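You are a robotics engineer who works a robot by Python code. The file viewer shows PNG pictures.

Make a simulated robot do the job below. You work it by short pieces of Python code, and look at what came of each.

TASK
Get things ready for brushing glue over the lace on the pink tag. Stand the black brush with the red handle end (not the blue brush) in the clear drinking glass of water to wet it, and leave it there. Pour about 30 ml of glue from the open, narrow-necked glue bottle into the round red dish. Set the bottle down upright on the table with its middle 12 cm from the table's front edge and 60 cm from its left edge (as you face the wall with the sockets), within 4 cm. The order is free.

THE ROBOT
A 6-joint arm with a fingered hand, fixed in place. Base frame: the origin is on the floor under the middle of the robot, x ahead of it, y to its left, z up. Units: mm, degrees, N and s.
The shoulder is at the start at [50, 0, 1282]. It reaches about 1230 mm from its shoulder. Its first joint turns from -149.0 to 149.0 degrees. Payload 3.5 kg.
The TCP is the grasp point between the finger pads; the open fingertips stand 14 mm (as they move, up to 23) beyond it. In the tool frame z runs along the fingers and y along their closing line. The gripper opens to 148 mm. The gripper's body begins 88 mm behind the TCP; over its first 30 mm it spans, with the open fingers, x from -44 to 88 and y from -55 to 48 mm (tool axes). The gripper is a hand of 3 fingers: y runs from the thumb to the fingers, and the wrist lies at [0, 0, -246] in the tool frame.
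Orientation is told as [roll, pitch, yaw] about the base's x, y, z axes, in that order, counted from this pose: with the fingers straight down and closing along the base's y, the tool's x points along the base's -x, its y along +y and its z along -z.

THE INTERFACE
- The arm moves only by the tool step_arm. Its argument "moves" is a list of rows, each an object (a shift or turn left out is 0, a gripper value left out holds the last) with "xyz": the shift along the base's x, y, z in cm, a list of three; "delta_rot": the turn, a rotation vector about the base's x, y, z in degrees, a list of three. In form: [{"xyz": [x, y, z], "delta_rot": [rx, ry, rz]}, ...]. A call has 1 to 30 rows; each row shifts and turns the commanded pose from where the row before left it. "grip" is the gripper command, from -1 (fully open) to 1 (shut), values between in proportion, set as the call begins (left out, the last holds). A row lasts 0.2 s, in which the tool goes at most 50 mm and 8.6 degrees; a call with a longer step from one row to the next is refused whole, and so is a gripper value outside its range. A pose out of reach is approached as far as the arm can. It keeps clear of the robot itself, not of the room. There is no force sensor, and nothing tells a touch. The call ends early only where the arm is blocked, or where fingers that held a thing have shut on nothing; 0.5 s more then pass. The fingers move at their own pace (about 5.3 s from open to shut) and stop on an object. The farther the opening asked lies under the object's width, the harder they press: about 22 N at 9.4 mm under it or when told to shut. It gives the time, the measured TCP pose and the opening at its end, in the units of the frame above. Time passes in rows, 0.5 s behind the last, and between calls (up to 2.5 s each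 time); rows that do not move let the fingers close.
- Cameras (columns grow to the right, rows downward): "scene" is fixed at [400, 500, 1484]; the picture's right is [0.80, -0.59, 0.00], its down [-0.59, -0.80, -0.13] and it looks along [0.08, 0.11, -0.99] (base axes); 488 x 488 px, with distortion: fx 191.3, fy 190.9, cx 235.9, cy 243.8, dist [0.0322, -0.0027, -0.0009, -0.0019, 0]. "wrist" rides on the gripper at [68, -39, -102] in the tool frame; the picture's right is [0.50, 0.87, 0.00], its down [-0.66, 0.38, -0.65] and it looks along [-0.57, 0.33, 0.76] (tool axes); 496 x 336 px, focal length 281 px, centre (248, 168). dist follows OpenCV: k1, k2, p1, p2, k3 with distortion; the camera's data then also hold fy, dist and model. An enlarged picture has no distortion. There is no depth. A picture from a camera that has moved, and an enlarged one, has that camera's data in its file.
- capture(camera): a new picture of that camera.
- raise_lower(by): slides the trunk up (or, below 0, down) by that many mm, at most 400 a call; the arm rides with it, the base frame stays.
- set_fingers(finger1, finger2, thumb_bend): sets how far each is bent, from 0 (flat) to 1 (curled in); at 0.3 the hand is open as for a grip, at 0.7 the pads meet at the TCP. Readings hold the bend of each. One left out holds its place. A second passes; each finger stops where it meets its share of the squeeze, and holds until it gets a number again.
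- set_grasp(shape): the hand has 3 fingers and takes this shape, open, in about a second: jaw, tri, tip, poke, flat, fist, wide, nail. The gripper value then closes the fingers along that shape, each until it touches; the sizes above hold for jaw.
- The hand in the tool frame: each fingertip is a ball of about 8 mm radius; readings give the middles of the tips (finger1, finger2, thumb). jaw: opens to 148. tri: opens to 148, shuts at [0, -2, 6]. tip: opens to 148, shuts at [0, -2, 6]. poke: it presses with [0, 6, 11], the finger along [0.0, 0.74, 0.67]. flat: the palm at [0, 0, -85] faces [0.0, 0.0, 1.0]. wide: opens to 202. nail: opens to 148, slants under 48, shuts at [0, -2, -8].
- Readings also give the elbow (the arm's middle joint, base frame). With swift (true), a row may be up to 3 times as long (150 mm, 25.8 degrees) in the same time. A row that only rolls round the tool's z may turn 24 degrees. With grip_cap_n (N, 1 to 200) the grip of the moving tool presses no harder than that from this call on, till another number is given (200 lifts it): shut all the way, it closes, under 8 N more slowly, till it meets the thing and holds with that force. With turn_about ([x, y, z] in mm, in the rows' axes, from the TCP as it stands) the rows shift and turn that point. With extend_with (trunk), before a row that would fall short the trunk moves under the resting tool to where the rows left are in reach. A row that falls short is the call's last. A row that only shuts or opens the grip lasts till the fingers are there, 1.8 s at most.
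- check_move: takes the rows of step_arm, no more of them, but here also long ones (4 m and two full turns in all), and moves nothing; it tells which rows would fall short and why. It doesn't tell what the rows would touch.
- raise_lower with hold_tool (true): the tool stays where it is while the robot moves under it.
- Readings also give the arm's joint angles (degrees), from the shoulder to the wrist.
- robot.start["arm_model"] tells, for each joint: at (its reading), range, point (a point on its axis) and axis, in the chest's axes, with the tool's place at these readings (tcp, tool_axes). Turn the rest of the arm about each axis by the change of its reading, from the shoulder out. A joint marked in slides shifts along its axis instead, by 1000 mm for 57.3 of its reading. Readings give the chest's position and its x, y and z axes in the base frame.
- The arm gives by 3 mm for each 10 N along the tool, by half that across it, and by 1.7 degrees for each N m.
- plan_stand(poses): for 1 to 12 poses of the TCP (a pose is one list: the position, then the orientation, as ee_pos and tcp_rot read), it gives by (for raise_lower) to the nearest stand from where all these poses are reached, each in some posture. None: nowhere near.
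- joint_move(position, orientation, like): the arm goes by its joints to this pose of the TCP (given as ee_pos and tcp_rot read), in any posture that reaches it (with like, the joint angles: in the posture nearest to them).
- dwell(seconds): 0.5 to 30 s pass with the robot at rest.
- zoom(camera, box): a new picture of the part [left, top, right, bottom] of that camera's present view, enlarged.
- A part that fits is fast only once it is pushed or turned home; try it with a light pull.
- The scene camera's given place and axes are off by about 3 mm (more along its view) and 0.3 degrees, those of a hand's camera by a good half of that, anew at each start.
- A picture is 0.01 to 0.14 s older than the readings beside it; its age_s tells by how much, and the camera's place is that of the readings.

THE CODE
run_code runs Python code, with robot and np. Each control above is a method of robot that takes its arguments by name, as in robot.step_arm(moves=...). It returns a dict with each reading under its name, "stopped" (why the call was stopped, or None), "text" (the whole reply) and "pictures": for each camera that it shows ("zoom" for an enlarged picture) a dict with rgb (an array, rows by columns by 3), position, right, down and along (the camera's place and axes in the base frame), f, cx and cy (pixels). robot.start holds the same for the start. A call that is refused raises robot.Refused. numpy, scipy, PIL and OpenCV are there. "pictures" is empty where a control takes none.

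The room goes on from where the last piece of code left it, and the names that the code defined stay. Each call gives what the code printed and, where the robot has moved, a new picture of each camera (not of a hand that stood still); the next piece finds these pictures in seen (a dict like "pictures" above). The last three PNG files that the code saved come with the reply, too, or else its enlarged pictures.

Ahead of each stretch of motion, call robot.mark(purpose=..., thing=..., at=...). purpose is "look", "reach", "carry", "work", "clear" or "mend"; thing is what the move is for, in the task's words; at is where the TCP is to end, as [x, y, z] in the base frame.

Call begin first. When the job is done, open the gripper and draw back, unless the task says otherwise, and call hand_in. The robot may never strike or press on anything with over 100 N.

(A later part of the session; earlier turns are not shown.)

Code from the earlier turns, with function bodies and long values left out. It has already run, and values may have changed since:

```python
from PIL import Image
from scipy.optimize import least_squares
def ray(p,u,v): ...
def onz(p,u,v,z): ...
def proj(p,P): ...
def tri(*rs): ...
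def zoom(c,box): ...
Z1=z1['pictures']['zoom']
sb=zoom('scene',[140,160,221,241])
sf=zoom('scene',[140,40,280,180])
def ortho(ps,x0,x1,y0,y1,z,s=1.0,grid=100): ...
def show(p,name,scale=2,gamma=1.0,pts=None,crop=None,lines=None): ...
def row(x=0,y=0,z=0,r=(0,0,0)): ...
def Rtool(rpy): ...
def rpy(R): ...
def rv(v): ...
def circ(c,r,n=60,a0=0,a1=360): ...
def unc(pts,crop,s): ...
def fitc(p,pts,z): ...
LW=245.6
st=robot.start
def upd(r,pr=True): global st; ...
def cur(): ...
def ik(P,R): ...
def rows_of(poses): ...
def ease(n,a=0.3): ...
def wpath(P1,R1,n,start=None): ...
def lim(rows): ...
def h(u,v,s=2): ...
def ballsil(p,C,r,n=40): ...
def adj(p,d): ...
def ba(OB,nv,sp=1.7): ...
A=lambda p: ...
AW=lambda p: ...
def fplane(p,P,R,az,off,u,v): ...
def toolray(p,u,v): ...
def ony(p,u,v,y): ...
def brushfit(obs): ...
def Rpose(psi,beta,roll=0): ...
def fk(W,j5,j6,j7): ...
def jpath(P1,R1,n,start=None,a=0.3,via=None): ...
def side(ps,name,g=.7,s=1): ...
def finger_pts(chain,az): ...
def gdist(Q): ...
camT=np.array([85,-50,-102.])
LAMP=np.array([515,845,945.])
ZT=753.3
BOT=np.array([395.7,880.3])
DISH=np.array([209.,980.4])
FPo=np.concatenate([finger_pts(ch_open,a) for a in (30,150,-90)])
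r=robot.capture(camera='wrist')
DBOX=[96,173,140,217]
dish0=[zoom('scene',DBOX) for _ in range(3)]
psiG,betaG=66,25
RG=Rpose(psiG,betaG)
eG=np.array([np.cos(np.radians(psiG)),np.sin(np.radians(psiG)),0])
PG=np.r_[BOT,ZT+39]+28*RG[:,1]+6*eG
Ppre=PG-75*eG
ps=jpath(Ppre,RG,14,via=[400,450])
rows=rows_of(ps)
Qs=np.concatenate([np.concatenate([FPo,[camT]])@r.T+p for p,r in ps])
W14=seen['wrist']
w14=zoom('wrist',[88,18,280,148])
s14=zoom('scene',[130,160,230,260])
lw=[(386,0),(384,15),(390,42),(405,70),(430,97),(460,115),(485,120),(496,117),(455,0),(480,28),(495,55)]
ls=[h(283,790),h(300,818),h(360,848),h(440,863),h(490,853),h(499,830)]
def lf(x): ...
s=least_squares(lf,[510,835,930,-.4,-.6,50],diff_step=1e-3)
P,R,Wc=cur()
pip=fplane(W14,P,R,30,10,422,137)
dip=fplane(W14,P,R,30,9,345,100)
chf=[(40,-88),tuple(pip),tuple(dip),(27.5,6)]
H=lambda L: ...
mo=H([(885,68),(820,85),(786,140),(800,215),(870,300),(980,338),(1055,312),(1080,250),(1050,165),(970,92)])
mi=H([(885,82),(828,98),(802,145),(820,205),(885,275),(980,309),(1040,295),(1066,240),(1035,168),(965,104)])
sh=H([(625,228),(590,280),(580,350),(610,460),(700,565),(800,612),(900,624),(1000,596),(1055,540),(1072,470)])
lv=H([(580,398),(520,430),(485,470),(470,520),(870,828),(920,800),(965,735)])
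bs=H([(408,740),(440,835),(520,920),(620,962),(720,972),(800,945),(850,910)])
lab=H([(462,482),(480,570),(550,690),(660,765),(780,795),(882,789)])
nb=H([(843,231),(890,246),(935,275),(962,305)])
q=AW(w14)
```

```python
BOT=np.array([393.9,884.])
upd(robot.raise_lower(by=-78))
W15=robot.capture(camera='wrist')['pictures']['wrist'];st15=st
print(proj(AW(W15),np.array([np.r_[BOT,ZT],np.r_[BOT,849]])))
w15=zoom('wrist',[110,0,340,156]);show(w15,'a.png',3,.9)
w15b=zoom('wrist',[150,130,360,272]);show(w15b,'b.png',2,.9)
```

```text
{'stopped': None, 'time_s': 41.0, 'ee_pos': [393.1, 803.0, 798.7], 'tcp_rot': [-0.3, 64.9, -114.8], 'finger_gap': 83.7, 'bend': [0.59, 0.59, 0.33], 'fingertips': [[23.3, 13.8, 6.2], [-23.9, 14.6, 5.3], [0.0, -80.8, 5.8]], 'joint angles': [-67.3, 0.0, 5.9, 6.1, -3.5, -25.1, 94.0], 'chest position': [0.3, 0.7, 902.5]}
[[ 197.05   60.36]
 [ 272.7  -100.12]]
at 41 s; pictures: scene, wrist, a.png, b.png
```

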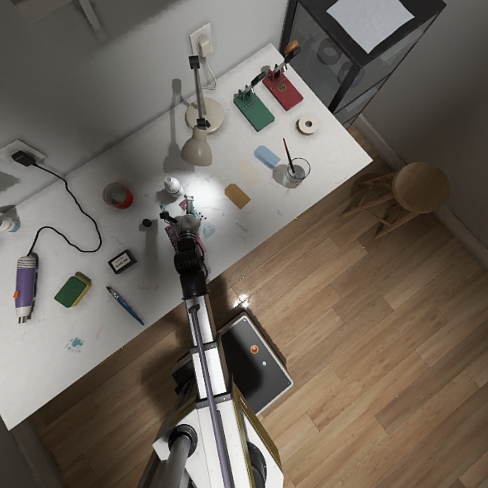

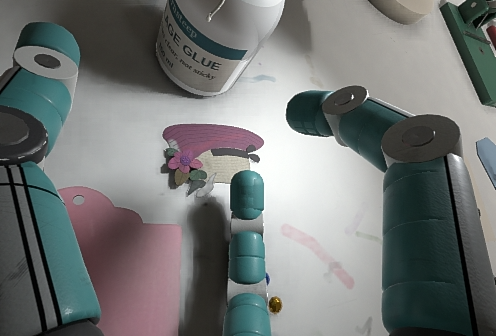

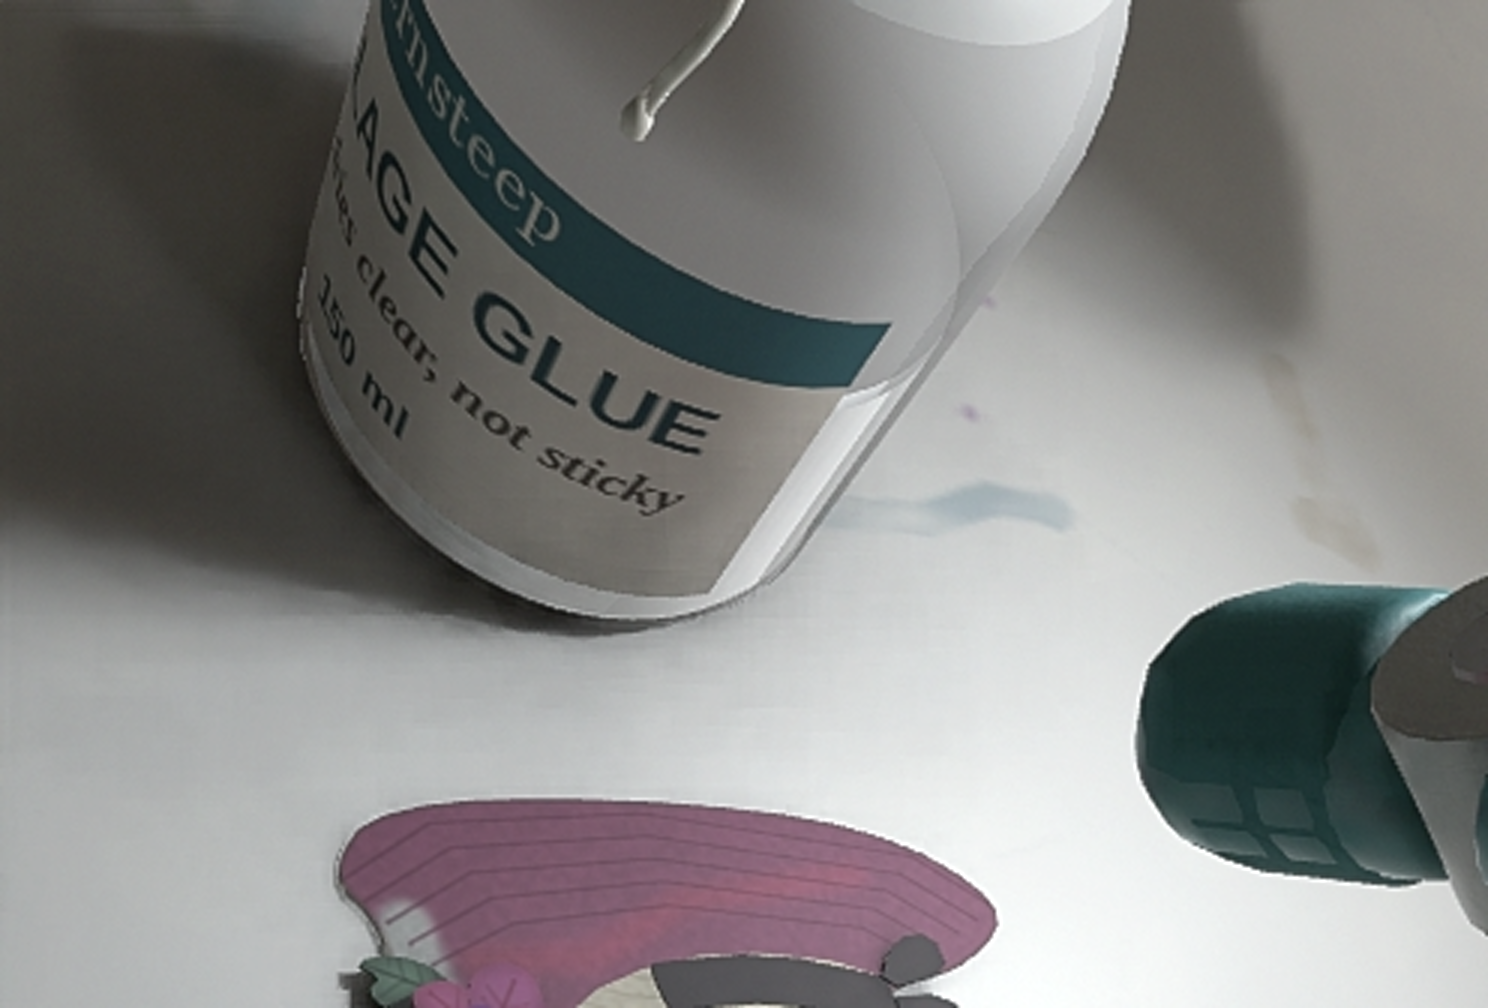

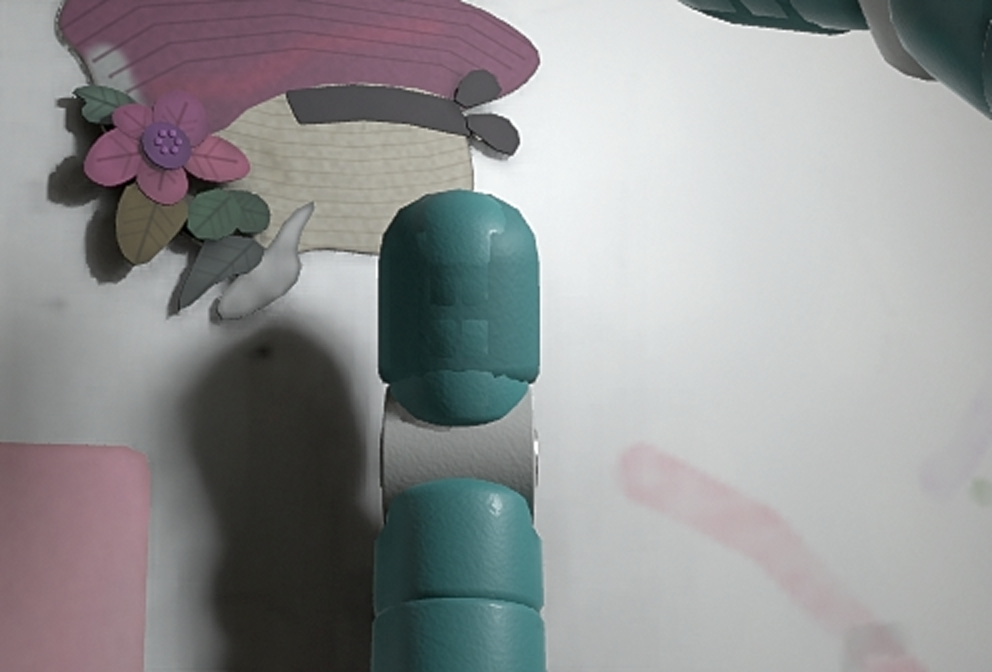

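```python
q=AW(w15)
bs2=H([(300,330),(330,430),(400,525),(500,590),(620,619),(700,612),(770,583)])
lv2=H([(845,394),(900,377),(945,330),(960,265),(945,190),(910,120)])
for z in (754,756,758): print('base',z,fitc(q,bs2,z))
for z in (786,788,790): print('lv',z,fitc(q,lv2,z))
print('drip',tri(ray(q,*h(638,117,3)),ray(AW(w14),*h(647,679,3))),tri(ray(q,*h(638,117,3)),ray(A(sb),*unc([(388,636)],(130,90),6)[0])))
print('label corner top',tri(ray(q,*h(892,322,3)),ray(AW(w14),*h(883,789,3))),'bottom',tri(ray(q,*h(712,592,3)),ray(AW(w14),*h(770,953,3))))
def sil(p,uv,C):
    o,d=ray(p,*uv);t=((C-o[:2])@d[:2])/(d[:2]@d[:2]);X=o+t*d;return X[2].round(1),np.linalg.norm(X[:2]-C).round(1)
print([sil(q,uv,BOT) for uv in H([(368,0),(335,140),(305,270),(800,555),(900,420),(1000,285),(1080,165),(1120,70)])])
P,R,Wc=cur()
RG=Rpose(66,24.7);PG=np.r_[BOT,0]+26*RG[:,1]-0*eG
ps=jpath(PG,RG,8,via=(Wc+60*eG+6*RG[:,1])[:2]);print(ps[-1][0],[ (r.T@(np.r_[BOT,p[2]]-p))[1].round(1) for p,r in ps])
```

```text
base 754 (array([395.04, 884.46,  27.49]), np.float64(0.34))
base 756 (array([394.2 , 882.78,  27.12]), np.float64(0.34))
base 758 (array([393.36, 881.11,  26.74]), np.float64(0.33))
lv 786 (array([398.67, 883.88,  23.64]), np.float64(0.13))
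lv 788 (array([397.54, 881.75,  23.23]), np.float64(0.13))
lv 790 (array([396.41, 879.62,  22.82]), np.float64(0.13))
drip (array([378.84, 862.57, 808.73]), [0.7, 0.7]) (array([379.34, 858.31, 810.74]), [1.73, 1.73])
label corner top (array([402.9 , 858.08, 799.68]), [0.74, 0.74]) bottom (array([402.7 , 857.72, 760.58]), [0.88, 0.88])
[(np.float64(787.1), np.float64(27.1)), (np.float64(772.1), np.float64(26.8)), (np.float64(755.6), np.float64(26.5)), (np.float64(756.0), np.float64(28.8)), (np.float64(778.9), np.float64(28.9)), (np.float64(797.6), np.float64(29.0)), (np.float64(811.0), np.float64(28.5)), (np.float64(818.9), np.float64(26.8))]
[417.65 873.42 800.25] [np.float64(-32.9), np.float64(-33.7), np.float64(-35.0), np.float64(-35.5), np.float64(-34.9), np.float64(-33.2), np.float64(-30.4), np.float64(-27.4), np.float64(-26.0)]
at 41 s; pictures: none, as the robot has not moved
```

```python
BOT=np.array([394.7,883.3])
PG=np.r_[BOT,0]+26*RG[:,1]
ps=jpath(PG,RG,8,via=(Wc+60*eG+4*RG[:,1])[:2])
robot.mark(purpose='reach',thing='glue bottle',at=[float(v) for v in ps[-1][0]])
upd(robot.step_arm(moves=rows_of(ps)))
W16=robot.capture(camera='wrist')['pictures']['wrist'];st16=st
show(AW(W16),'a.png',2,.8,pts=np.concatenate([circ(np.r_[BOT,z],r) for z,r in((755,27.5),(849,12.4))]))
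s16=zoom('scene',[135,150,216,231]);show(s16,'b.png',2,.7)
```

```text
{'stopped': None, 'time_s': 43.1, 'ee_pos': [417.4, 872.3, 800.3], 'tcp_rot': [-0.5, 65.3, -114.2], 'finger_gap': 83.7, 'bend': [0.59, 0.59, 0.33], 'fingertips': [[23.3, 13.8, 6.2], [-23.9, 14.6, 5.3], [0.0, -80.8, 5.8]], 'joint angles': [-67.4, 0.0, 8.0, 8.2, -2.8, -24.7, 93.2], 'chest position': [0.3, 0.7, 902.4]}
at 43 s; pictures: scene, wrist, a.png, b.png
```

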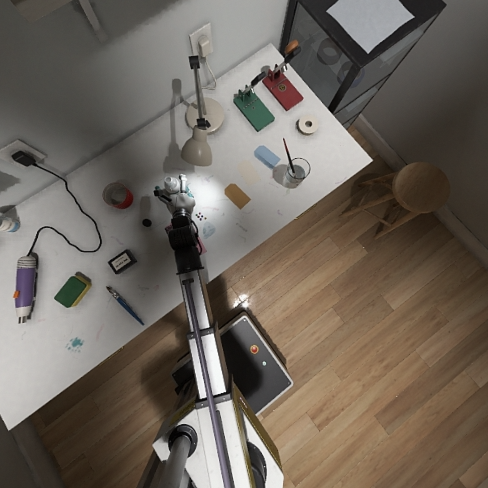

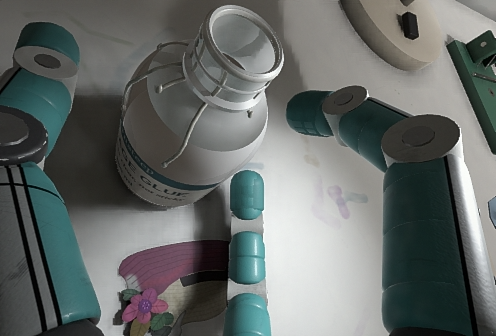

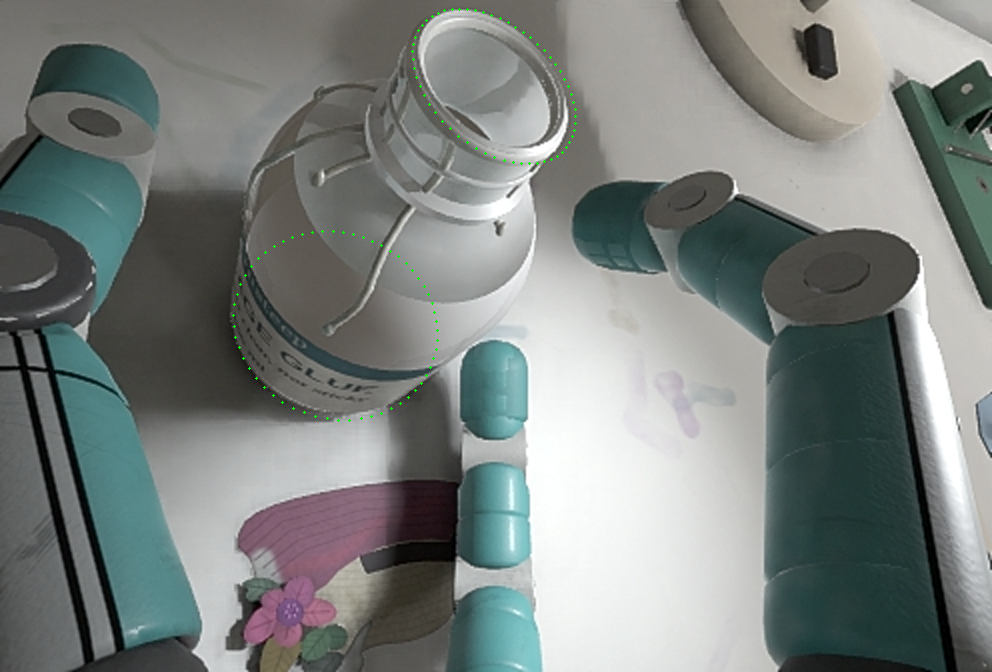

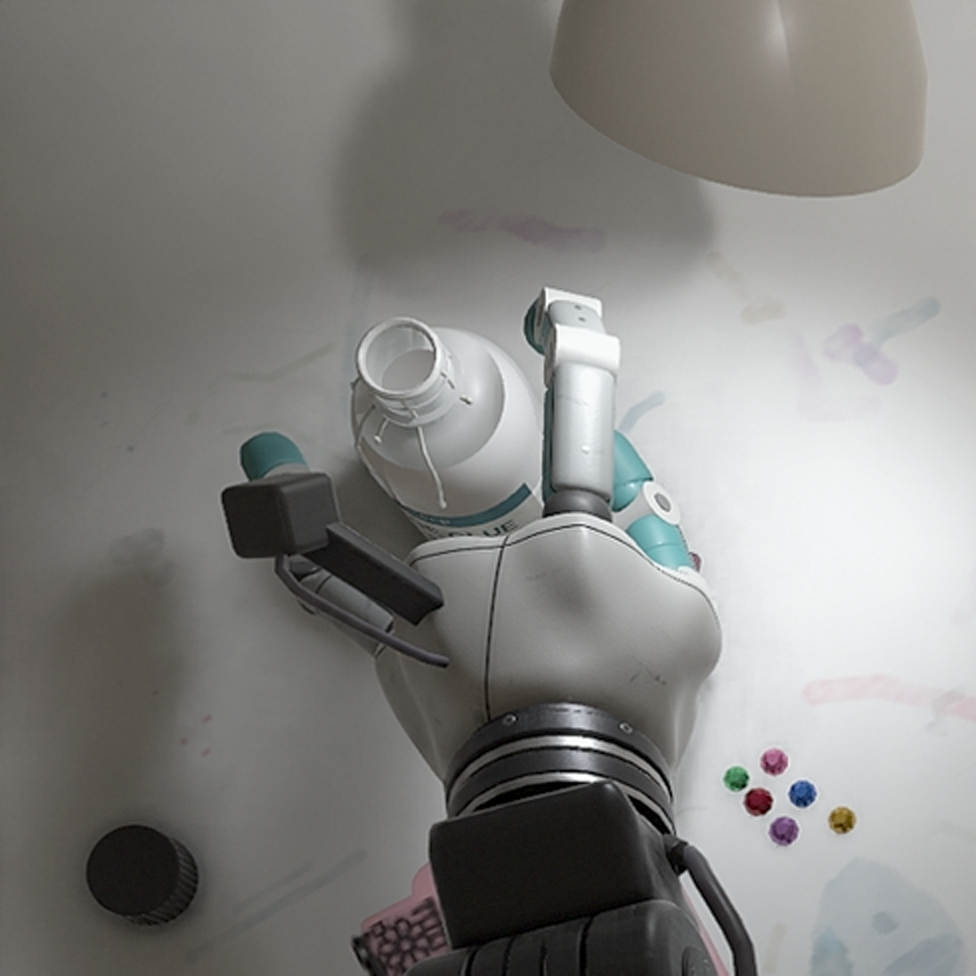

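```python
w16=zoom('wrist',[50,0,365,213]);show(w16,'c.png',3,.8)
upd(robot.set_fingers(finger1=0.66,finger2=0.64,thumb_bend=0.6))
upd(robot.dwell(seconds=0.8))
w17=zoom('wrist',[50,0,365,213]);show(w17,'a.png',2,.8)
s17=zoom('scene',[135,150,216,231]);show(s17,'b.png',2,.7)
```

```text
{'stopped': None, 'time_s': 44.3, 'ee_pos': [416.9, 872.2, 800.8], 'tcp_rot': [-0.3, 65.4, -114.3], 'finger_gap': 48.2, 'bend': [0.63, 0.62, 0.54], 'fingertips': [[15.3, 12.2, 7.3], [-18.6, 14.6, 6.7], [-0.1, -49.4, 10.6]], 'joint angles': [-67.5, 0.0, 8.0, 8.2, -2.8, -24.6, 93.3], 'chest position': [0.2, 0.5, 902.5]}
{'stopped': None, 'time_s': 45.1, 'ee_pos': [417.1, 872.3, 800.3], 'tcp_rot': [-0.4, 65.2, -114.3], 'finger_gap': 47.9, 'bend': [0.63, 0.62, 0.54], 'fingertips': [[15.6, 11.2, 6.8], [-17.4, 14.2, 6.5], [-0.1, -49.4, 10.6]], 'joint angles': [-67.5, 0.0, 8.0, 8.2, -2.9, -24.7, 93.3], 'chest position': [0.2, 0.6, 902.4]}
at 45 s; pictures: scene, wrist, c.png, a.png, b.png
```

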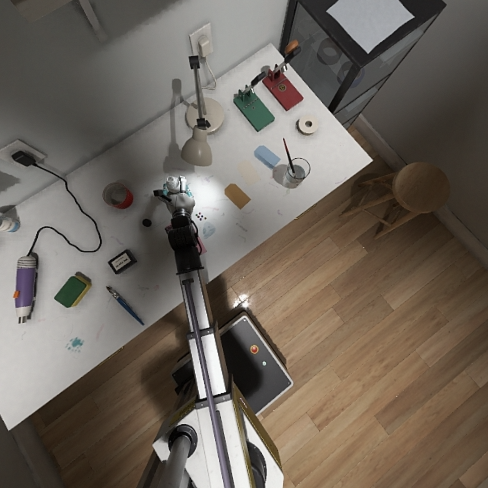

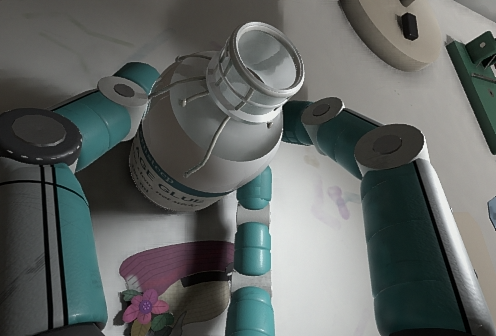

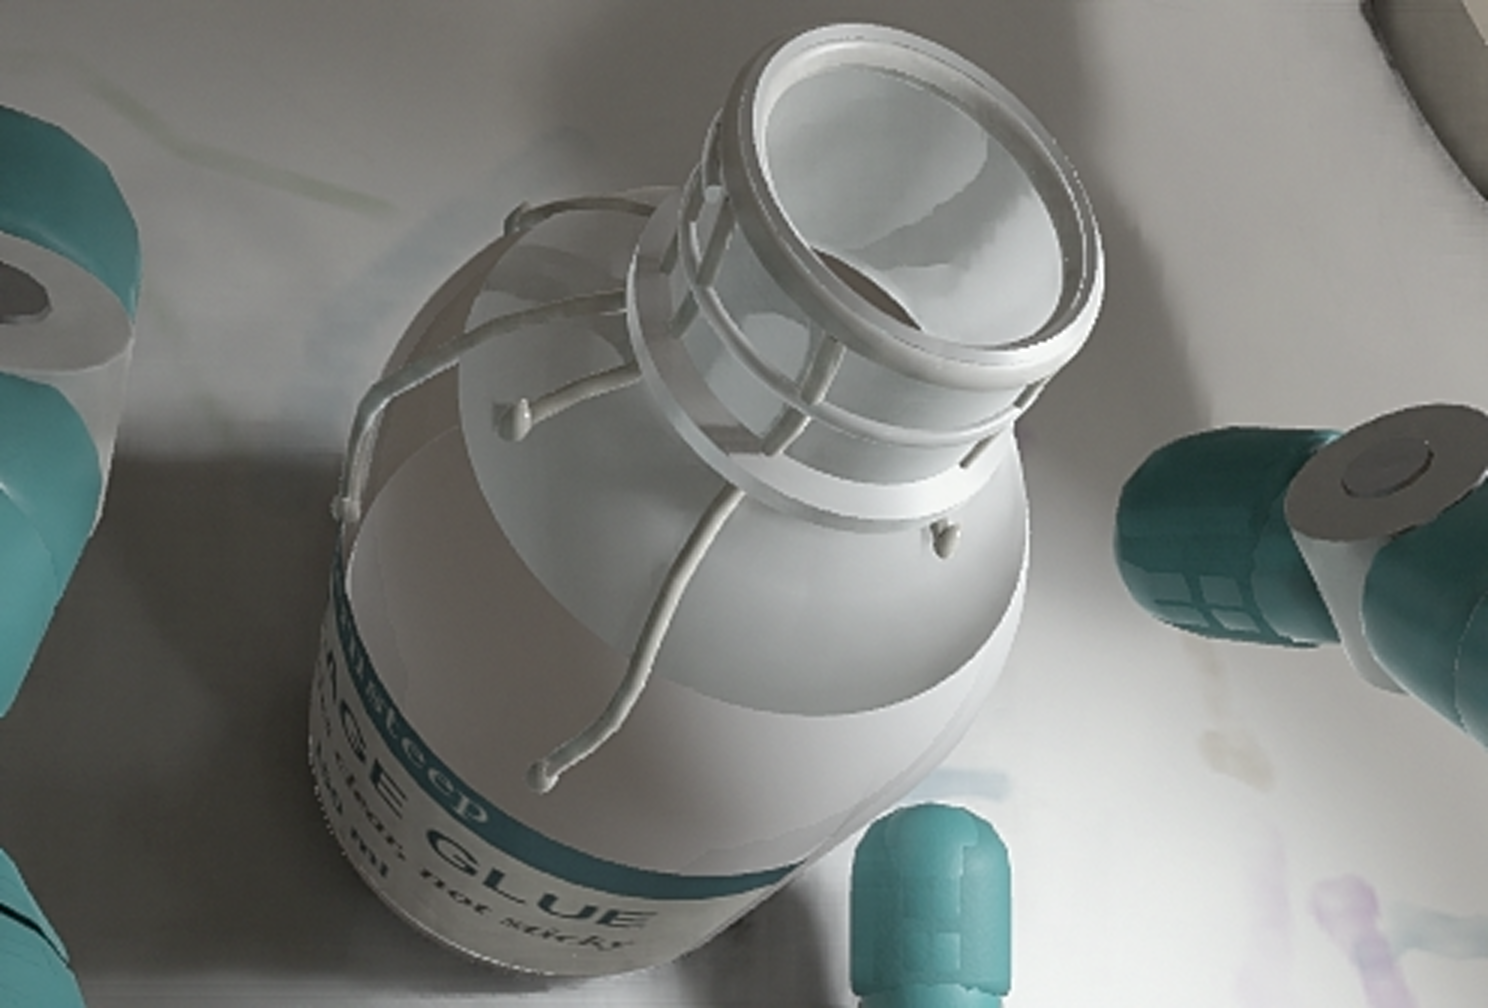

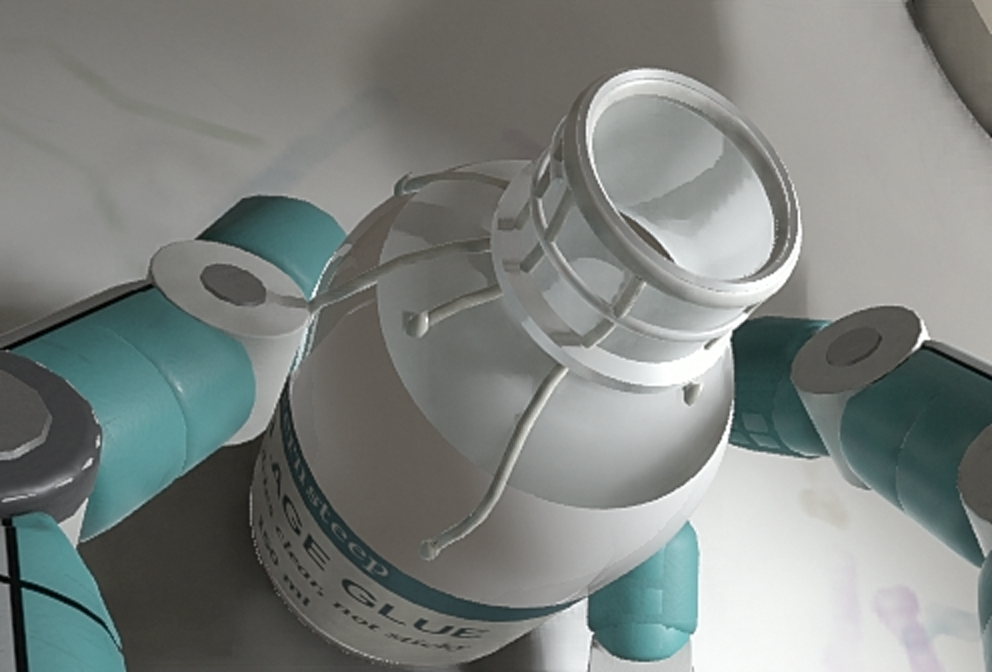

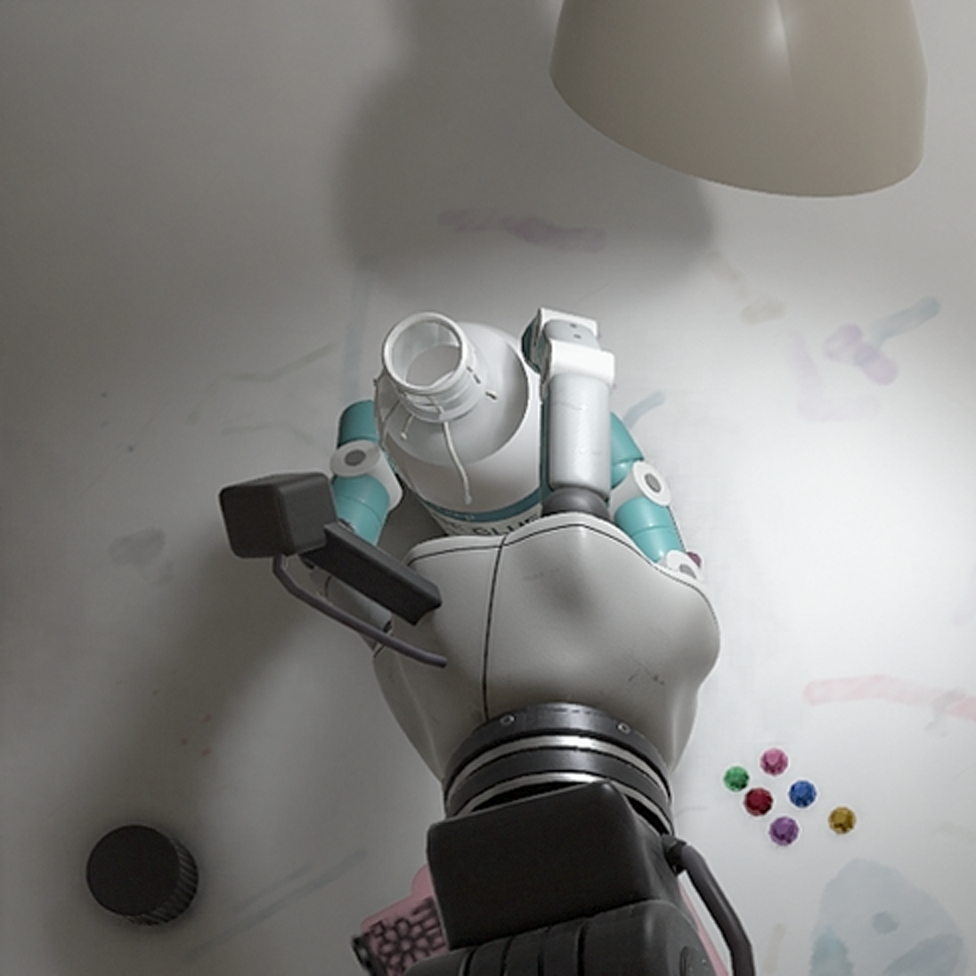

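```python
q=AW(w16)
mo3=H([(850,22),(775,45),(722,130),(745,235),(830,335),(975,389),(1065,355),(1104,270),(1068,150),(960,52)])
mi3=H([(850,40),(785,63),(753,125),(775,205),(860,300),(990,348),(1058,325),(1087,262),(1050,160),(955,70)])
sh3=H([(510,232),(470,300),(457,390),(485,510),(570,625),(690,692),(820,716),(930,688),(1000,620),(1026,540)])
lv3=H([(455,428),(400,468),(362,530),(350,590),(365,650)])
bs3=H([(308,730),(335,840),(410,920),(510,964),(600,975),(690,958)])
nb3=H([(815,250),(860,272),(895,300),(920,328)])
for z in (848,849,850): print('mouth',z,fitc(q,mo3,z),fitc(q,mi3,z+.7))
for z in (820,822,824): print('sh',z,fitc(q,sh3,z))
for z in (754,756): print('base',z,fitc(q,bs3,z))
C=np.array([394.3,883.8])
for z in (786,788,790): print('lv',z,[np.linalg.norm(onz(q,*p,z)[:2]-C).round(1) for p in lv3])
for z in (832,834,836): print('nb',z,[np.linalg.norm(onz(q,*p,z)[:2]-C).round(1) for p in nb3])
print([sil(q,uv,C) for uv in H([(312,680),(330,570),(740,920),(830,850),(930,770),(985,690)])])
robot.mark(purpose='carry',thing='glue bottle',at=[262.,1020.,850.])
upd(robot.raise_lower(by=20))
w18=zoom('wrist',[50,0,394,233]);show(w18,'a.png',3,.8);st18=st
```

```text
mouth 848 (array([394.2 , 884.03,  12.67]), np.float64(0.68)) (array([394.03, 883.99,  10.56]), np.float64(0.2))
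mouth 849 (array([393.51, 883.01,  12.43]), np.float64(0.67)) (array([393.33, 882.96,  10.36]), np.float64(0.19))
mouth 850 (array([392.82, 882.  ,  12.19]), np.float64(0.66)) (array([392.64, 881.93,  10.16]), np.float64(0.19))
sh 820 (array([394.83, 885.68,  22.94]), np.float64(0.4))
sh 822 (array([393.91, 884.3 ,  22.38]), np.float64(0.39))
sh 824 (array([392.99, 882.92,  21.82]), np.float64(0.38))
base 754 (array([396.03, 887.34,  29.75]), np.float64(0.4))
base 756 (array([395.51, 886.56,  29.35]), np.float64(0.4))
lv 786 [np.float64(27.2), np.float64(27.2), np.float64(26.8), np.float64(26.3), np.float64(25.1)]
lv 788 [np.float64(26.3), np.float64(26.6), np.float64(26.6), np.float64(26.4), np.float64(25.4)]
lv 790 [np.float64(25.6), np.float64(26.2), np.float64(26.4), np.float64(26.5), np.float64(25.7)]
nb 832 [np.float64(9.6), np.float64(9.4), np.float64(9.3), np.float64(9.4)]
nb 834 [np.float64(7.8), np.float64(7.2), np.float64(7.2), np.float64(7.5)]
nb 836 [np.float64(6.1), np.float64(5.1), np.float64(5.1), np.float64(5.7)]
[(np.float64(764.5), np.float64(28.2)), (np.float64(788.7), np.float64(28.2)), (np.float64(765.5), np.float64(27.1)), (np.float64(791.4), np.float64(26.9)), (np.float64(812.7), np.float64(26.5)), (np.float64(823.5), np.float64(24.2))]
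{'stopped': None, 'time_s': 46.0, 'ee_pos': [417.1, 872.6, 820.2], 'tcp_rot': [-0.3, 65.2, -114.2], 'finger_gap': 48.0, 'bend': [0.63, 0.62, 0.54], 'fingertips': [[15.6, 11.2, 6.8], [-17.4, 14.2, 6.5], [-0.1, -49.4, 10.6]], 'joint angles': [-67.5, 0.0, 8.0, 8.2, -2.7, -24.8, 93.2], 'chest position': [-0.2, -0.4, 924.4]}
at 46 s; pictures: scene, wrist, a.png
```

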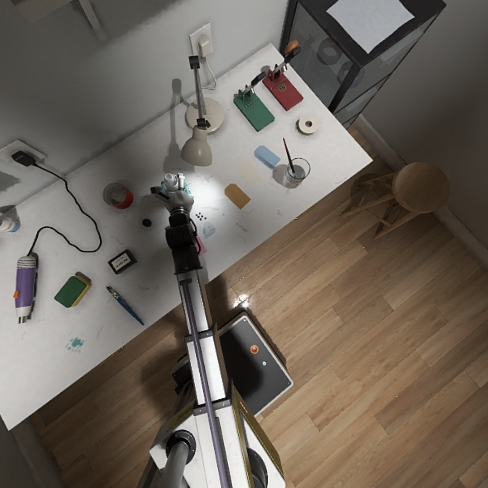

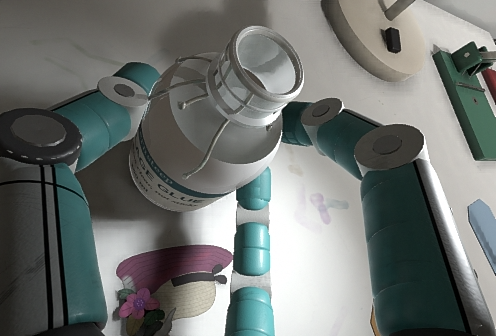

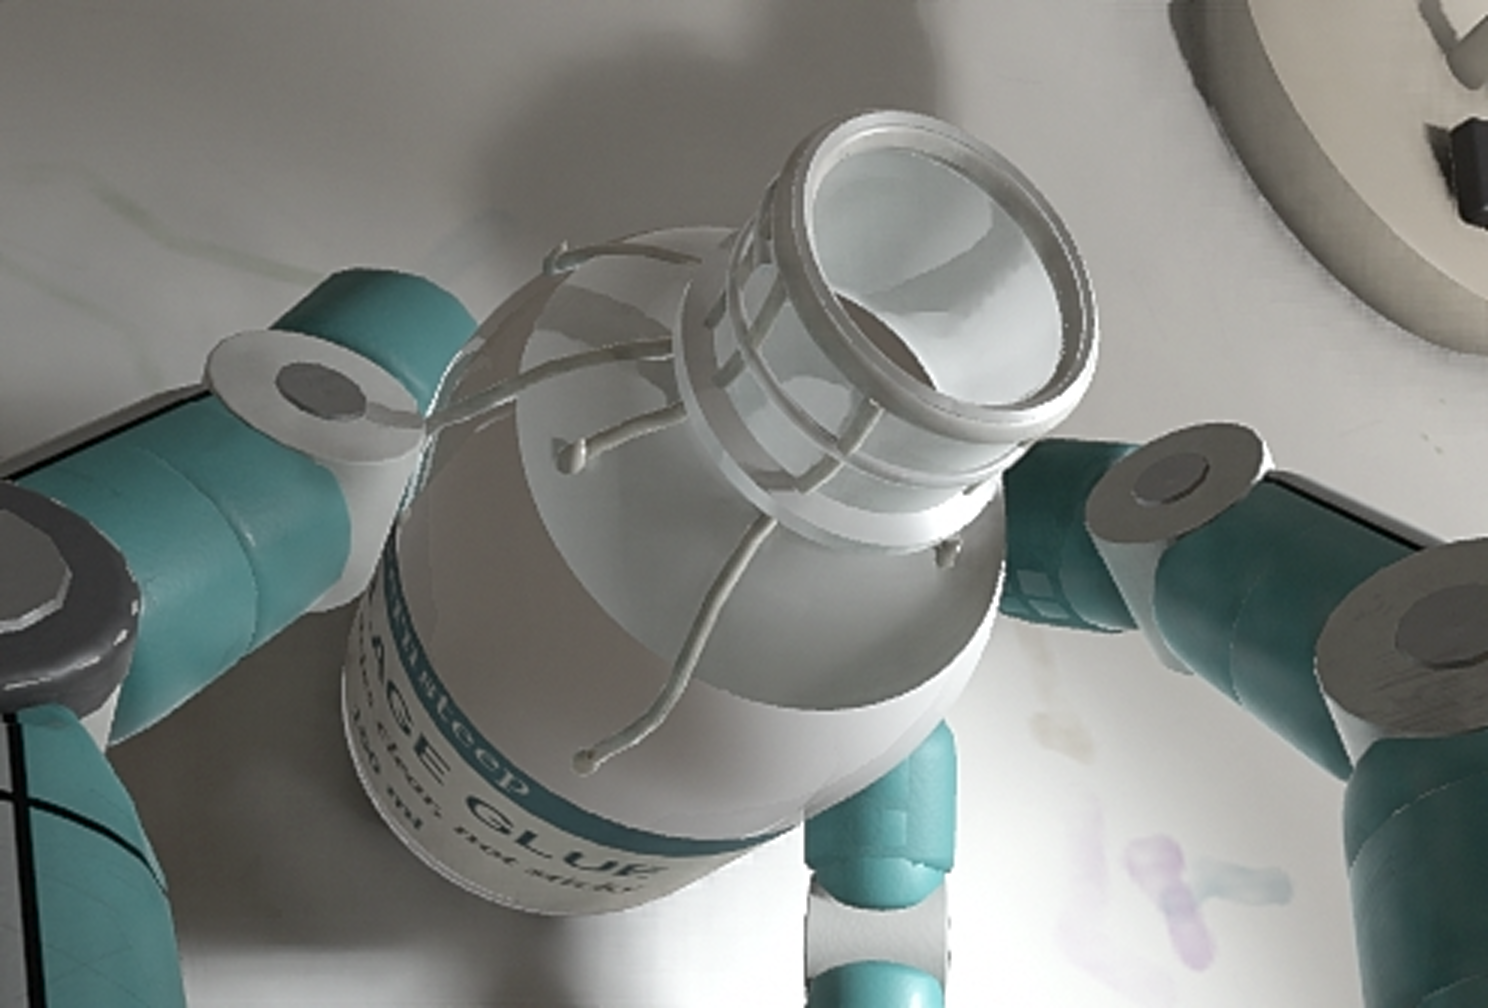

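```python
def topic(p,s):
    # picture expressed in the tool frame of state s
    R=Rtool(s['tcp_rot']);P=np.array(s['ee_pos']);q=dict(AW(p));q['position']=R.T@(q['position']-P)
    for k in('right','down','along'): q[k]=R.T@q[k]
    return q
def ringres(p,pts,c,n,r):
    out=[]
    for uv in pts:
        o,d=ray(p,*uv);X=o+d*((c-o)@n)/(d@n);out.append(np.linalg.norm(X-c)-r)
    return out
lab3=H([(338,565),(375,665),(460,770),(580,850),(700,875),(805,862)])
C=np.array([393.8,883.6]);q=AW(w16);RING={}
for n,pts,z0,r0 in [('mi',mi3,849,10.4),('sh',sh3,822,22.4),('lab',lab3,799,27.7),('bs',bs3,755,27.6)]:
    s=least_squares(lambda x:ringres(q,pts,np.r_[C,x[0]],np.array([0,0,1.]),x[1])+[(x[1]-r0)*1.0],[z0,r0]);RING[n]=(s.x[0]-ZT,s.x[1]);print(n,RING[n],np.abs(s.fun).max())
def botfit(p,obs,x0=(45,-20,-23,0,-.47)):
    def ax(x): a=np.array([1,x[3],x[4]]);return a/np.linalg.norm(a)
    def f(x):
        a=ax(x);return sum([ringres(p,pts,x[:3]+a*(RING[n][0]-RING['mi'][0]),a,RING[n][1]) for n,pts in obs.items()],[])
    s=least_squares(f,np.array(x0,float));return s.x[:3],ax(s.x),np.abs(s.fun).max()
print('before',botfit(topic(w16,st16),dict(mi=mi3,sh=sh3,lab=lab3,bs=bs3)))
obs18=dict(mi=H([(885,124),(830,148),(804,210),(822,285),(895,370),(995,408),(1058,385),(1086,325),(1060,235),(980,153)]),
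 sh=H([(570,275),(530,330),(517,410),(540,520),(610,620),(720,690),(830,711),(920,690),(980,630),(1003,550)]),
 lab=H([(397,530),(420,620),(490,720),(600,805),(720,838),(800,826)]),bs=H([(342,680),(360,775),(415,855),(500,906),(580,916),(660,897)]))
MO,AX,e=botfit(topic(w18,st18),obs18);print('now',MO,AX,e)
P,R,Wc=cur();print('world axis',R@AX,np.degrees(np.arccos((R@AX)[2])),'mouth',P+R@MO,'base',P+R@(MO-AX*RING['mi'][0]))
# volume model
prof=np.array([(1.5,25),(3.5,26.4),(52,26.4),(60,25.2),(68.5,21.3),(77.5,10.4),(95.5,10.4)])
hs=np.arange(1.6,95.5,0.2);rs=np.interp(hs,*prof.T)
def vol(tilt,head=0):
    t=np.radians(tilt);u0=10.4+((hs-95.5)*np.cos(t)-head)/np.sin(t)
    c=np.clip(u0/rs,-1,1);return (rs**2*(np.arccos(c)-c*np.sqrt(1-c*c))).sum()*0.2/1000
V=lambda hh:(np.pi*rs**2)[hs<hh].sum()*.2/1000
print('cap',V(96),'now',V(34.5),V(36))
for t in range(64,100,2): print(t,[round(vol(t,hd),1) for hd in (0,1,2,3)])
```

```text
mi (np.float64(95.76210085180742), np.float64(10.481394846049303)) 0.21869816471093984
sh (np.float64(69.43333673187976), np.float64(22.179514515671148)) 0.6175976820202145
lab (np.float64(49.828592107917075), np.float64(27.825833779652374)) 0.22627997761033214
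bs (np.float64(9.350013506275218), np.float64(27.76374908590282)) 0.5125650529065098
before (array([ 44.58, -26.43, -19.54]), array([ 0.91, -0.  , -0.42]), np.float64(0.44355522811076753))
now [ 45.96 -17.24 -20.73] [ 0.9   0.02 -0.43] 1.0191205028817016
world axis [ 0.02 -0.02  1.  ] 1.5386975002827306 mouth [401.63 879.97 870.65] base [400.15 882.07 774.92]
cap 155.04562502536876 now 72.02749394582739 75.5307970111809
64 [np.float64(129.3), np.float64(132.0), np.float64(134.5), np.float64(137.0)]
66 [np.float64(124.6), np.float64(127.6), np.float64(130.4), np.float64(133.2)]
68 [np.float64(119.0), np.float64(122.3), np.float64(125.5), np.float64(128.6)]
70 [np.float64(112.4), np.float64(116.1), np.float64(119.6), np.float64(123.1)]
72 [np.float64(105.2), np.float64(109.0), np.float64(112.8), np.float64(116.5)]
74 [np.float64(97.6), np.float64(101.6), np.float64(105.5), np.float64(109.3)]
76 [np.float64(89.9), np.float64(93.8), np.float64(97.8), np.float64(101.8)]
78 [np.float64(82.0), np.float64(86.0), np.float64(90.0), np.float64(94.1)]
80 [np.float64(74.2), np.float64(78.2), np.float64(82.2), np.float64(86.2)]
82 [np.float64(66.4), np.float64(70.3), np.float64(74.3), np.float64(78.4)]
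84 [np.float64(58.7), np.float64(62.5), np.float64(66.5), np.float64(70.5)]
86 [np.float64(51.1), np.float64(54.9), np.float64(58.8), np.float64(62.8)]
88 [np.float64(43.7), np.float64(47.4), np.float64(51.2), np.float64(55.1)]
90 [np.float64(36.6), np.float64(40.2), np.float64(43.9), np.float64(47.6)]
92 [np.float64(29.8), np.float64(33.2), np.float64(36.7), np.float64(40.4)]
94 [np.float64(23.4), np.float64(26.6), np.float64(29.9), np.float64(33.4)]
96 [np.float64(17.5), np.float64(20.4), np.float64(23.5), np.float64(26.8)]
98 [np.float64(12.2), np.float64(14.8), np.float64(17.6), np.float64(20.6)]
at 46 s; pictures: none, as the robot has not moved
```

```python
W18=seen['wrist']
thp=fplane(W18,P,R,-90,10,35,133);thd=fplane(W18,P,R,-90,9,122,92);print(thp,thd)
FPb=np.concatenate([finger_pts([(40,-88),tuple(thp),tuple(thd),(49.4,10.6)],-90)]+[finger_pts([(40,-88),(52,-42),(38,-10),(21,6.5)],a) for a in (32,147)])
u1=np.cross(AX,[0,1,0]);u1/=np.linalg.norm(u1);u2=np.cross(AX,u1);tt=np.linspace(0,2*np.pi,24,endpoint=False)
oprof=[(0,27),(10,28),(20,28),(30,28),(40,28),(48,28),(54,27.7),(60,26.7),(66,24.3),(72,20),(79,14.5),(88,12.5),(95.5,12.5)]
BOTP=np.concatenate([MO+AX*(hh-95.5)+r*(np.outer(np.cos(tt),u1)+np.outer(np.sin(tt),u2)) for hh,r in oprof])
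BODY=np.concatenate([np.stack([r*np.cos(tt),r*np.sin(tt),np.full(24,z)],1) for z,r in [(-88,48),(-110,52),(-136,42),(-170,40),(-200,52),(-246,58),(-290,40)]])
CAMP=np.array([[68+a,-39+b,-106+c] for a in(-17,17) for b in(-17,17) for c in(-17,17)])
def ddist(Q):
    r=np.hypot(Q[:,0]-DISH[0],Q[:,1]-DISH[1]);z=Q[:,2];return np.hypot(np.maximum(np.maximum(r-45.5,39-r),0),np.maximum(z-797,0))
def lipof(P,R):
    a=R@AX;dn=np.array([0,0,-1.])+a*a[2];dn/=max(np.linalg.norm(dn),1e-6);return P+R@MO+10.4*dn,np.degrees(np.arccos(a[2]))
def pose_roll(roll,mouth,psi,wz):
    s=least_squares(lambda b:[(Rpose(psi,b[0],roll)@(MO+[0,0,LW]))[2]+wz-mouth[2]],[24]);R=Rpose(psi,s.x[0],roll);return np.array(mouth)-R@MO,R
def pose_tilt(tilt,mouth,psi,wz):
    s=least_squares(lambda r:[lipof(*pose_roll(r[0],mouth,psi,wz))[1]-tilt],[-tilt-6],diff_step=1e-4);return pose_roll(s.x[0],mouth,psi,wz)+(s.x[0],)
ims=[]
for psiP in (100,115):
  for wz in (924,):
    P_,R_,ro=pose_tilt(88,np.r_[DISH,838],psiP,wz);a=R_@AX;hd=a[:2]/np.linalg.norm(a[:2])
    for tl in (70,80,90,96):
        P_,R_,ro=pose_tilt(tl,np.r_[DISH-9*hd,839+max(0,90-tl)*.75],psiP,wz)
        print(psiP,wz,tl,round(ro,1),P_,ik(P_,R_),'clear bottle/fingers/cam',[ddist(X@R_.T+P_).min().round(1) for X in (BOTP,FPb,CAMP)],'minz',[(X@R_.T+P_)[:,2].min().round() for X in (BOTP,FPb,CAMP,BODY)])
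        if tl==90: ims.append(np.array(show(A(Z1),'t.png',2,.7,pts=np.concatenate([BOTP,FPb,BODY,CAMP])@R_.T+P_,crop=(0,40,300,400))))
Image.fromarray(np.concatenate(ims,1)).save('t.png')
```

```text
[ 62.9  -44.12] [ 53.4  -10.45]
100 924 70 -76.7 [ 260.47 1015.46  854.01] [-72.22 822.94 924.    57.47 -32.   -48.25] clear bottle/fingers/cam [np.float64(13.3), np.float64(8.9), np.float64(49.2)] minz [np.float64(796.0), np.float64(805.0), np.float64(838.0), np.float64(833.0)]
100 924 80 -87.8 [ 257.95 1017.64  855.57] [-72.41 823.85 924.    57.93 -31.65 -59.73] clear bottle/fingers/cam [np.float64(14.7), np.float64(12.5), np.float64(41.4)] minz [np.float64(803.0), np.float64(805.0), np.float64(829.0), np.float64(834.0)]
100 924 90 -99.2 [ 253.63 1019.3   856.73] [-72.73 823.85 924.    58.14 -31.26 -71.18] clear bottle/fingers/cam [np.float64(15.2), np.float64(18.4), np.float64(35.9)] minz [np.float64(811.0), np.float64(807.0), np.float64(815.0), np.float64(835.0)]
100 924 96 -105.5 [ 250.58 1019.56  861.71] [-72.89 821.98 924.    60.09 -30.57 -79.17] clear bottle/fingers/cam [np.float64(19.3), np.float64(24.5), np.float64(33.8)] minz [np.float64(816.0), np.float64(813.0), np.float64(810.0), np.float64(838.0)]
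115 924 70 -76.7 [ 249.64 1027.59  854.01] [-69.83 867.44 924.    67.26 -47.49 -60.84] clear bottle/fingers/cam [np.float64(13.3), np.float64(8.9), np.float64(49.2)] minz [np.float64(796.0), np.float64(805.0), np.float64(838.0), np.float64(833.0)]
115 924 80 -87.8 [ 246.64 1029.04  855.57] [-70.03 867.45 924.    67.69 -47.2  -72.21] clear bottle/fingers/cam [np.float64(14.7), np.float64(12.5), np.float64(41.4)] minz [np.float64(803.0), np.float64(805.0), np.float64(829.0), np.float64(834.0)]
115 924 90 -99.2 [ 242.04 1029.53  856.73] [-70.31 866.11 924.    67.96 -46.87 -83.69] clear bottle/fingers/cam [np.float64(15.2), np.float64(18.4), np.float64(35.9)] minz [np.float64(811.0), np.float64(807.0), np.float64(815.0), np.float64(835.0)]
115 924 96 -105.5 [ 239.03 1028.99  861.71] [-70.42 863.62 924.    69.52 -46.45 -91.09] clear bottle/fingers/cam [np.float64(19.3), np.float64(24.5), np.float64(33.8)] minz [np.float64(816.0), np.float64(813.0), np.float64(810.0), np.float64(838.0)]
at 46 s; pictures: t.png
```

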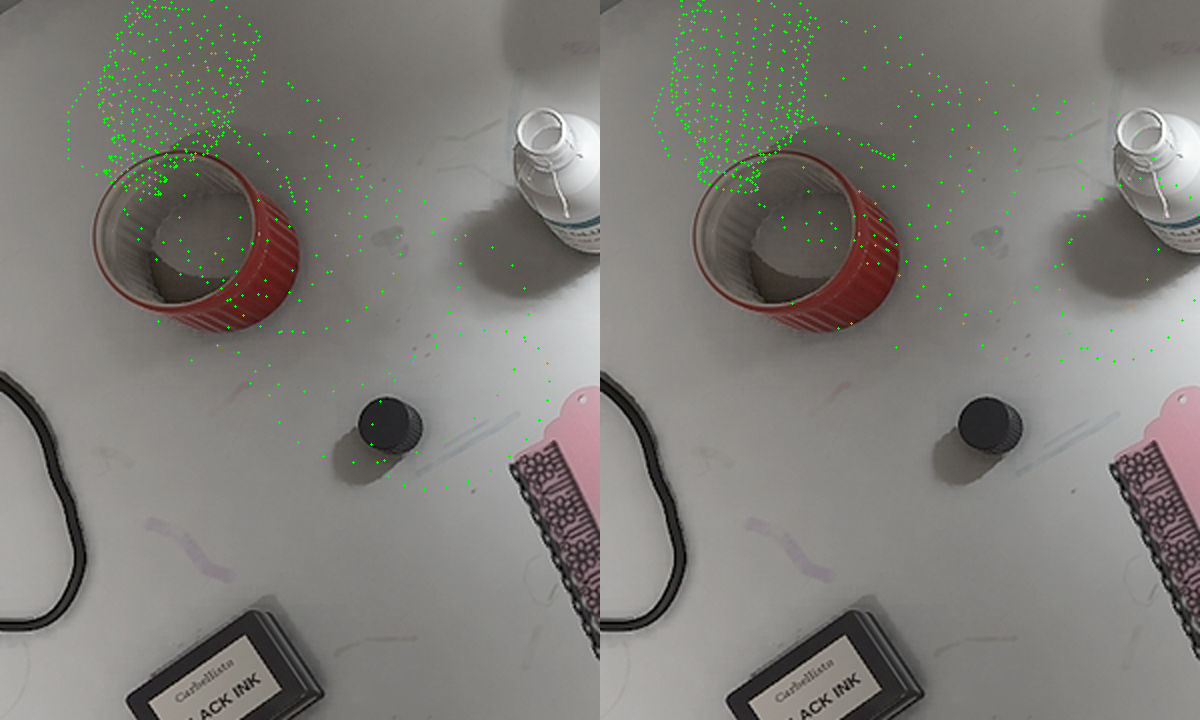

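```python
P,R,Wc=cur();psiP=118;wz=Wc[2];print(Wc)
P_,R_,ro=pose_tilt(88,np.r_[DISH,838],psiP,wz);a=R_@AX;hd=a[:2]/np.linalg.norm(a[:2])
DISHW=DISH+[-1,2.5]
def pourpose(tl): return pose_tilt(tl,np.r_[DISHW-9*hd,838+max(0,90-tl)*.8],psiP,wz)[:2]
P1,R1=pourpose(70)
ps=jpath(P1,R1,24,a=.3);rows=rows_of(ps);print(lim(rows))
for p,r in ps[::2]:
    Q=np.concatenate([BOTP,FPb,CAMP])@r.T+p
    print(p,lipof(p,r)[1].round(1),'dish',ddist(BOTP@r.T+p).min().round(1),ddist(FPb@r.T+p).min().round(1),'minz',Q[:,2].min().round(),'lampx',(np.concatenate([FPb,BODY])@r.T+p)[:,0].max().round(),ik(p,r)[3:])
```

```text
[326.88 668.72 923.22]
(np.float64(14.205272622156038), np.float64(6.372170924893668))
[417.1 872.6 820.2] 1.5 dish 141.8 138.9 minz 774.0 lampx 437.0 [ -2.98 -24.84  93.42]
[414.5  876.37 817.81] 0.3 dish 138.7 134.5 minz 772.0 lampx 434.0 [ -1.34 -25.42  89.85]
[406.49 887.07 811.62] 4.9 dish 127.5 122.4 minz 763.0 lampx 424.0 [  3.27 -27.07  79.8 ]
[393.15 902.9  804.2 ] 11.3 dish 107.9 105.6 minz 751.0 lampx 418.0 [  9.99 -29.48  65.16]
[376.04 920.95 798.48] 17.9 dish 85.3 86.3 minz 742.0 lampx 409.0 [ 17.56 -32.19  48.65]
[357.1  939.13 796.  ] 24.2 dish 62.2 66.5 minz 736.0 lampx 401.0 [ 25.18 -34.91  32.05]
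[336.98 957.1  797.13] 30.4 dish 39.5 47.3 minz 735.0 lampx 399.0 [ 32.79 -37.64  15.44]
[316.31 974.65 802.09] 37.0 dish 17.9 29.2 minz 739.0 lampx 403.0 [ 40.41 -40.37  -1.16]
[295.75 991.55 811.  ] 44.3 dish 0.0 13.2 minz 747.0 lampx 405.0 [ 48.03 -43.09 -17.77]
[ 276.1  1007.48  823.73] 52.7 dish 0.0 2.2 minz 760.0 lampx 406.0 [ 55.6  -45.81 -34.28]
[ 259.85 1020.71  838.14] 61.2 dish 2.0 0.0 minz 777.0 lampx 408.0 [ 62.32 -48.21 -48.92]
[ 249.58 1029.22  849.63] 67.6 dish 9.6 5.1 minz 791.0 lampx 411.0 [ 66.93 -49.86 -58.96]
[ 246.14 1032.13  854.01] 70.0 dish 14.1 9.2 minz 796.0 lampx 412.0 [ 68.56 -50.45 -62.54]
at 46 s; pictures: none, as the robot has not moved
```

```python
def pbr(R):
    z=R[:,2];psi=np.degrees(np.arctan2(z[1],z[0]));beta=np.degrees(np.arcsin(-z[2]));M=Rpose(psi,beta).T@R
    return psi,beta,np.degrees(np.arctan2(M[1,0],M[0,0]))
def mpath(P1,R1,n,bump,a=.3,via=None):
    P,R,Wc=cur();m0=P+R@MO;m1=P1+R1@MO;a0=pbr(R);a1=pbr(R1);out=[]
    for s in ease(n,a):
        m=m0+(m1-m0)*s
        if via is not None: m[:2]=(1-s)**2*m0[:2]+2*s*(1-s)*np.array(via)+s*s*m1[:2]
        m[2]+=bump*4*s*(1-s)
        out.append(pose_roll(a0[2]+(a1[2]-a0[2])*s,m,a0[0]+(a1[0]-a0[0])*s,Wc[2]))
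    return out
ps=mpath(P1,R1,22,20);rows=rows_of(ps);print(lim(rows))
cl=[];mz=[]
for p,r in ps:
    Q=np.concatenate([BOTP,FPb,CAMP])@r.T+p
    cl.append((ddist(BOTP@r.T+p).min(),ddist(FPb@r.T+p).min()-10));mz.append(Q[:,2].min())
    print(p,lipof(p,r)[1].round(1),np.round(cl[-1],1),round(mz[-1]),ik(p,r)[3:])
```

```text
(np.float64(15.512049004587109), np.float64(6.2507249865488435))
[417.1 872.6 820.2] 1.5 [141.8 128.9] 774 [ -2.98 -24.84  93.42]
[416.31 873.47 820.78] 1.3 [141.  128.1] 775 [ -2.16 -24.67  91.99]
[413.99 876.06 822.46] 1.5 [138.5 125.5] 776 [  0.3  -24.22  87.73]
[410.22 880.34 825.09] 3.5 [134.4 120.8] 777 [  4.44 -23.62  80.71]
[405.13 886.2  828.44] 6.5 [128.2 114.4] 778 [ 10.2  -23.08  71.19]
[398.91 893.46 832.24] 10.2 [120.8 106.7] 780 [ 17.27 -22.82  59.71]
[391.8  901.78 836.18] 14.3 [112.4  98.3] 781 [ 25.   -23.02  47.18]
[384.09 910.74 839.98] 18.5 [103.7  89.6] 783 [ 32.58 -23.71  34.69]
[375.99 920.   843.48] 22.7 [94.8 80.9] 784 [ 39.43 -24.85  22.96]
[367.45 929.5  846.66] 26.9 [85.6 72.1] 786 [ 45.4  -26.36  12.15]
[358.44 939.2  849.5 ] 31.2 [76.4 63.3] 787 [ 50.48 -28.14   2.27]
[348.96 949.04 851.97] 35.4 [67.3 54.5] 789 [ 54.71 -30.14  -6.74]
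[338.96 958.97 854.04] 39.5 [58.4 45.7] 790 [ 58.18 -32.29 -15.  ]
[328.46 968.93 855.7 ] 43.7 [49.9 37.1] 792 [ 61.01 -34.55 -22.6 ]
[317.43 978.87 856.91] 47.8 [41.9 28.7] 793 [ 63.27 -36.89 -29.64]
[305.89 988.74 857.65] 51.9 [34.6 20.8] 794 [ 65.05 -39.27 -36.23]
[293.83 998.5  857.88] 55.9 [28.  13.9] 795 [ 66.42 -41.68 -42.43]
[ 281.7  1007.78  857.59] 59.8 [22.5  8.4] 796 [ 67.39 -44.03 -48.12]
[ 270.28 1016.05  856.87] 63.2 [18.8  4.7] 796 [ 68.01 -46.16 -53.07]
[ 260.36 1022.88  855.91] 66.1 [16.3  2.1] 796 [ 68.35 -47.96 -57.1 ]
[ 252.67 1027.96  854.96] 68.2 [14.9  0.5] 796 [ 68.5  -49.31 -60.09]
[ 247.8  1031.08  854.27] 69.6 [14.3 -0.5] 796 [ 68.55 -50.16 -61.92]
[ 246.14 1032.13  854.01] 70.0 [14.1 -0.8] 796 [ 68.56 -50.45 -62.54]
at 46 s; pictures: none, as the robot has not moved
```

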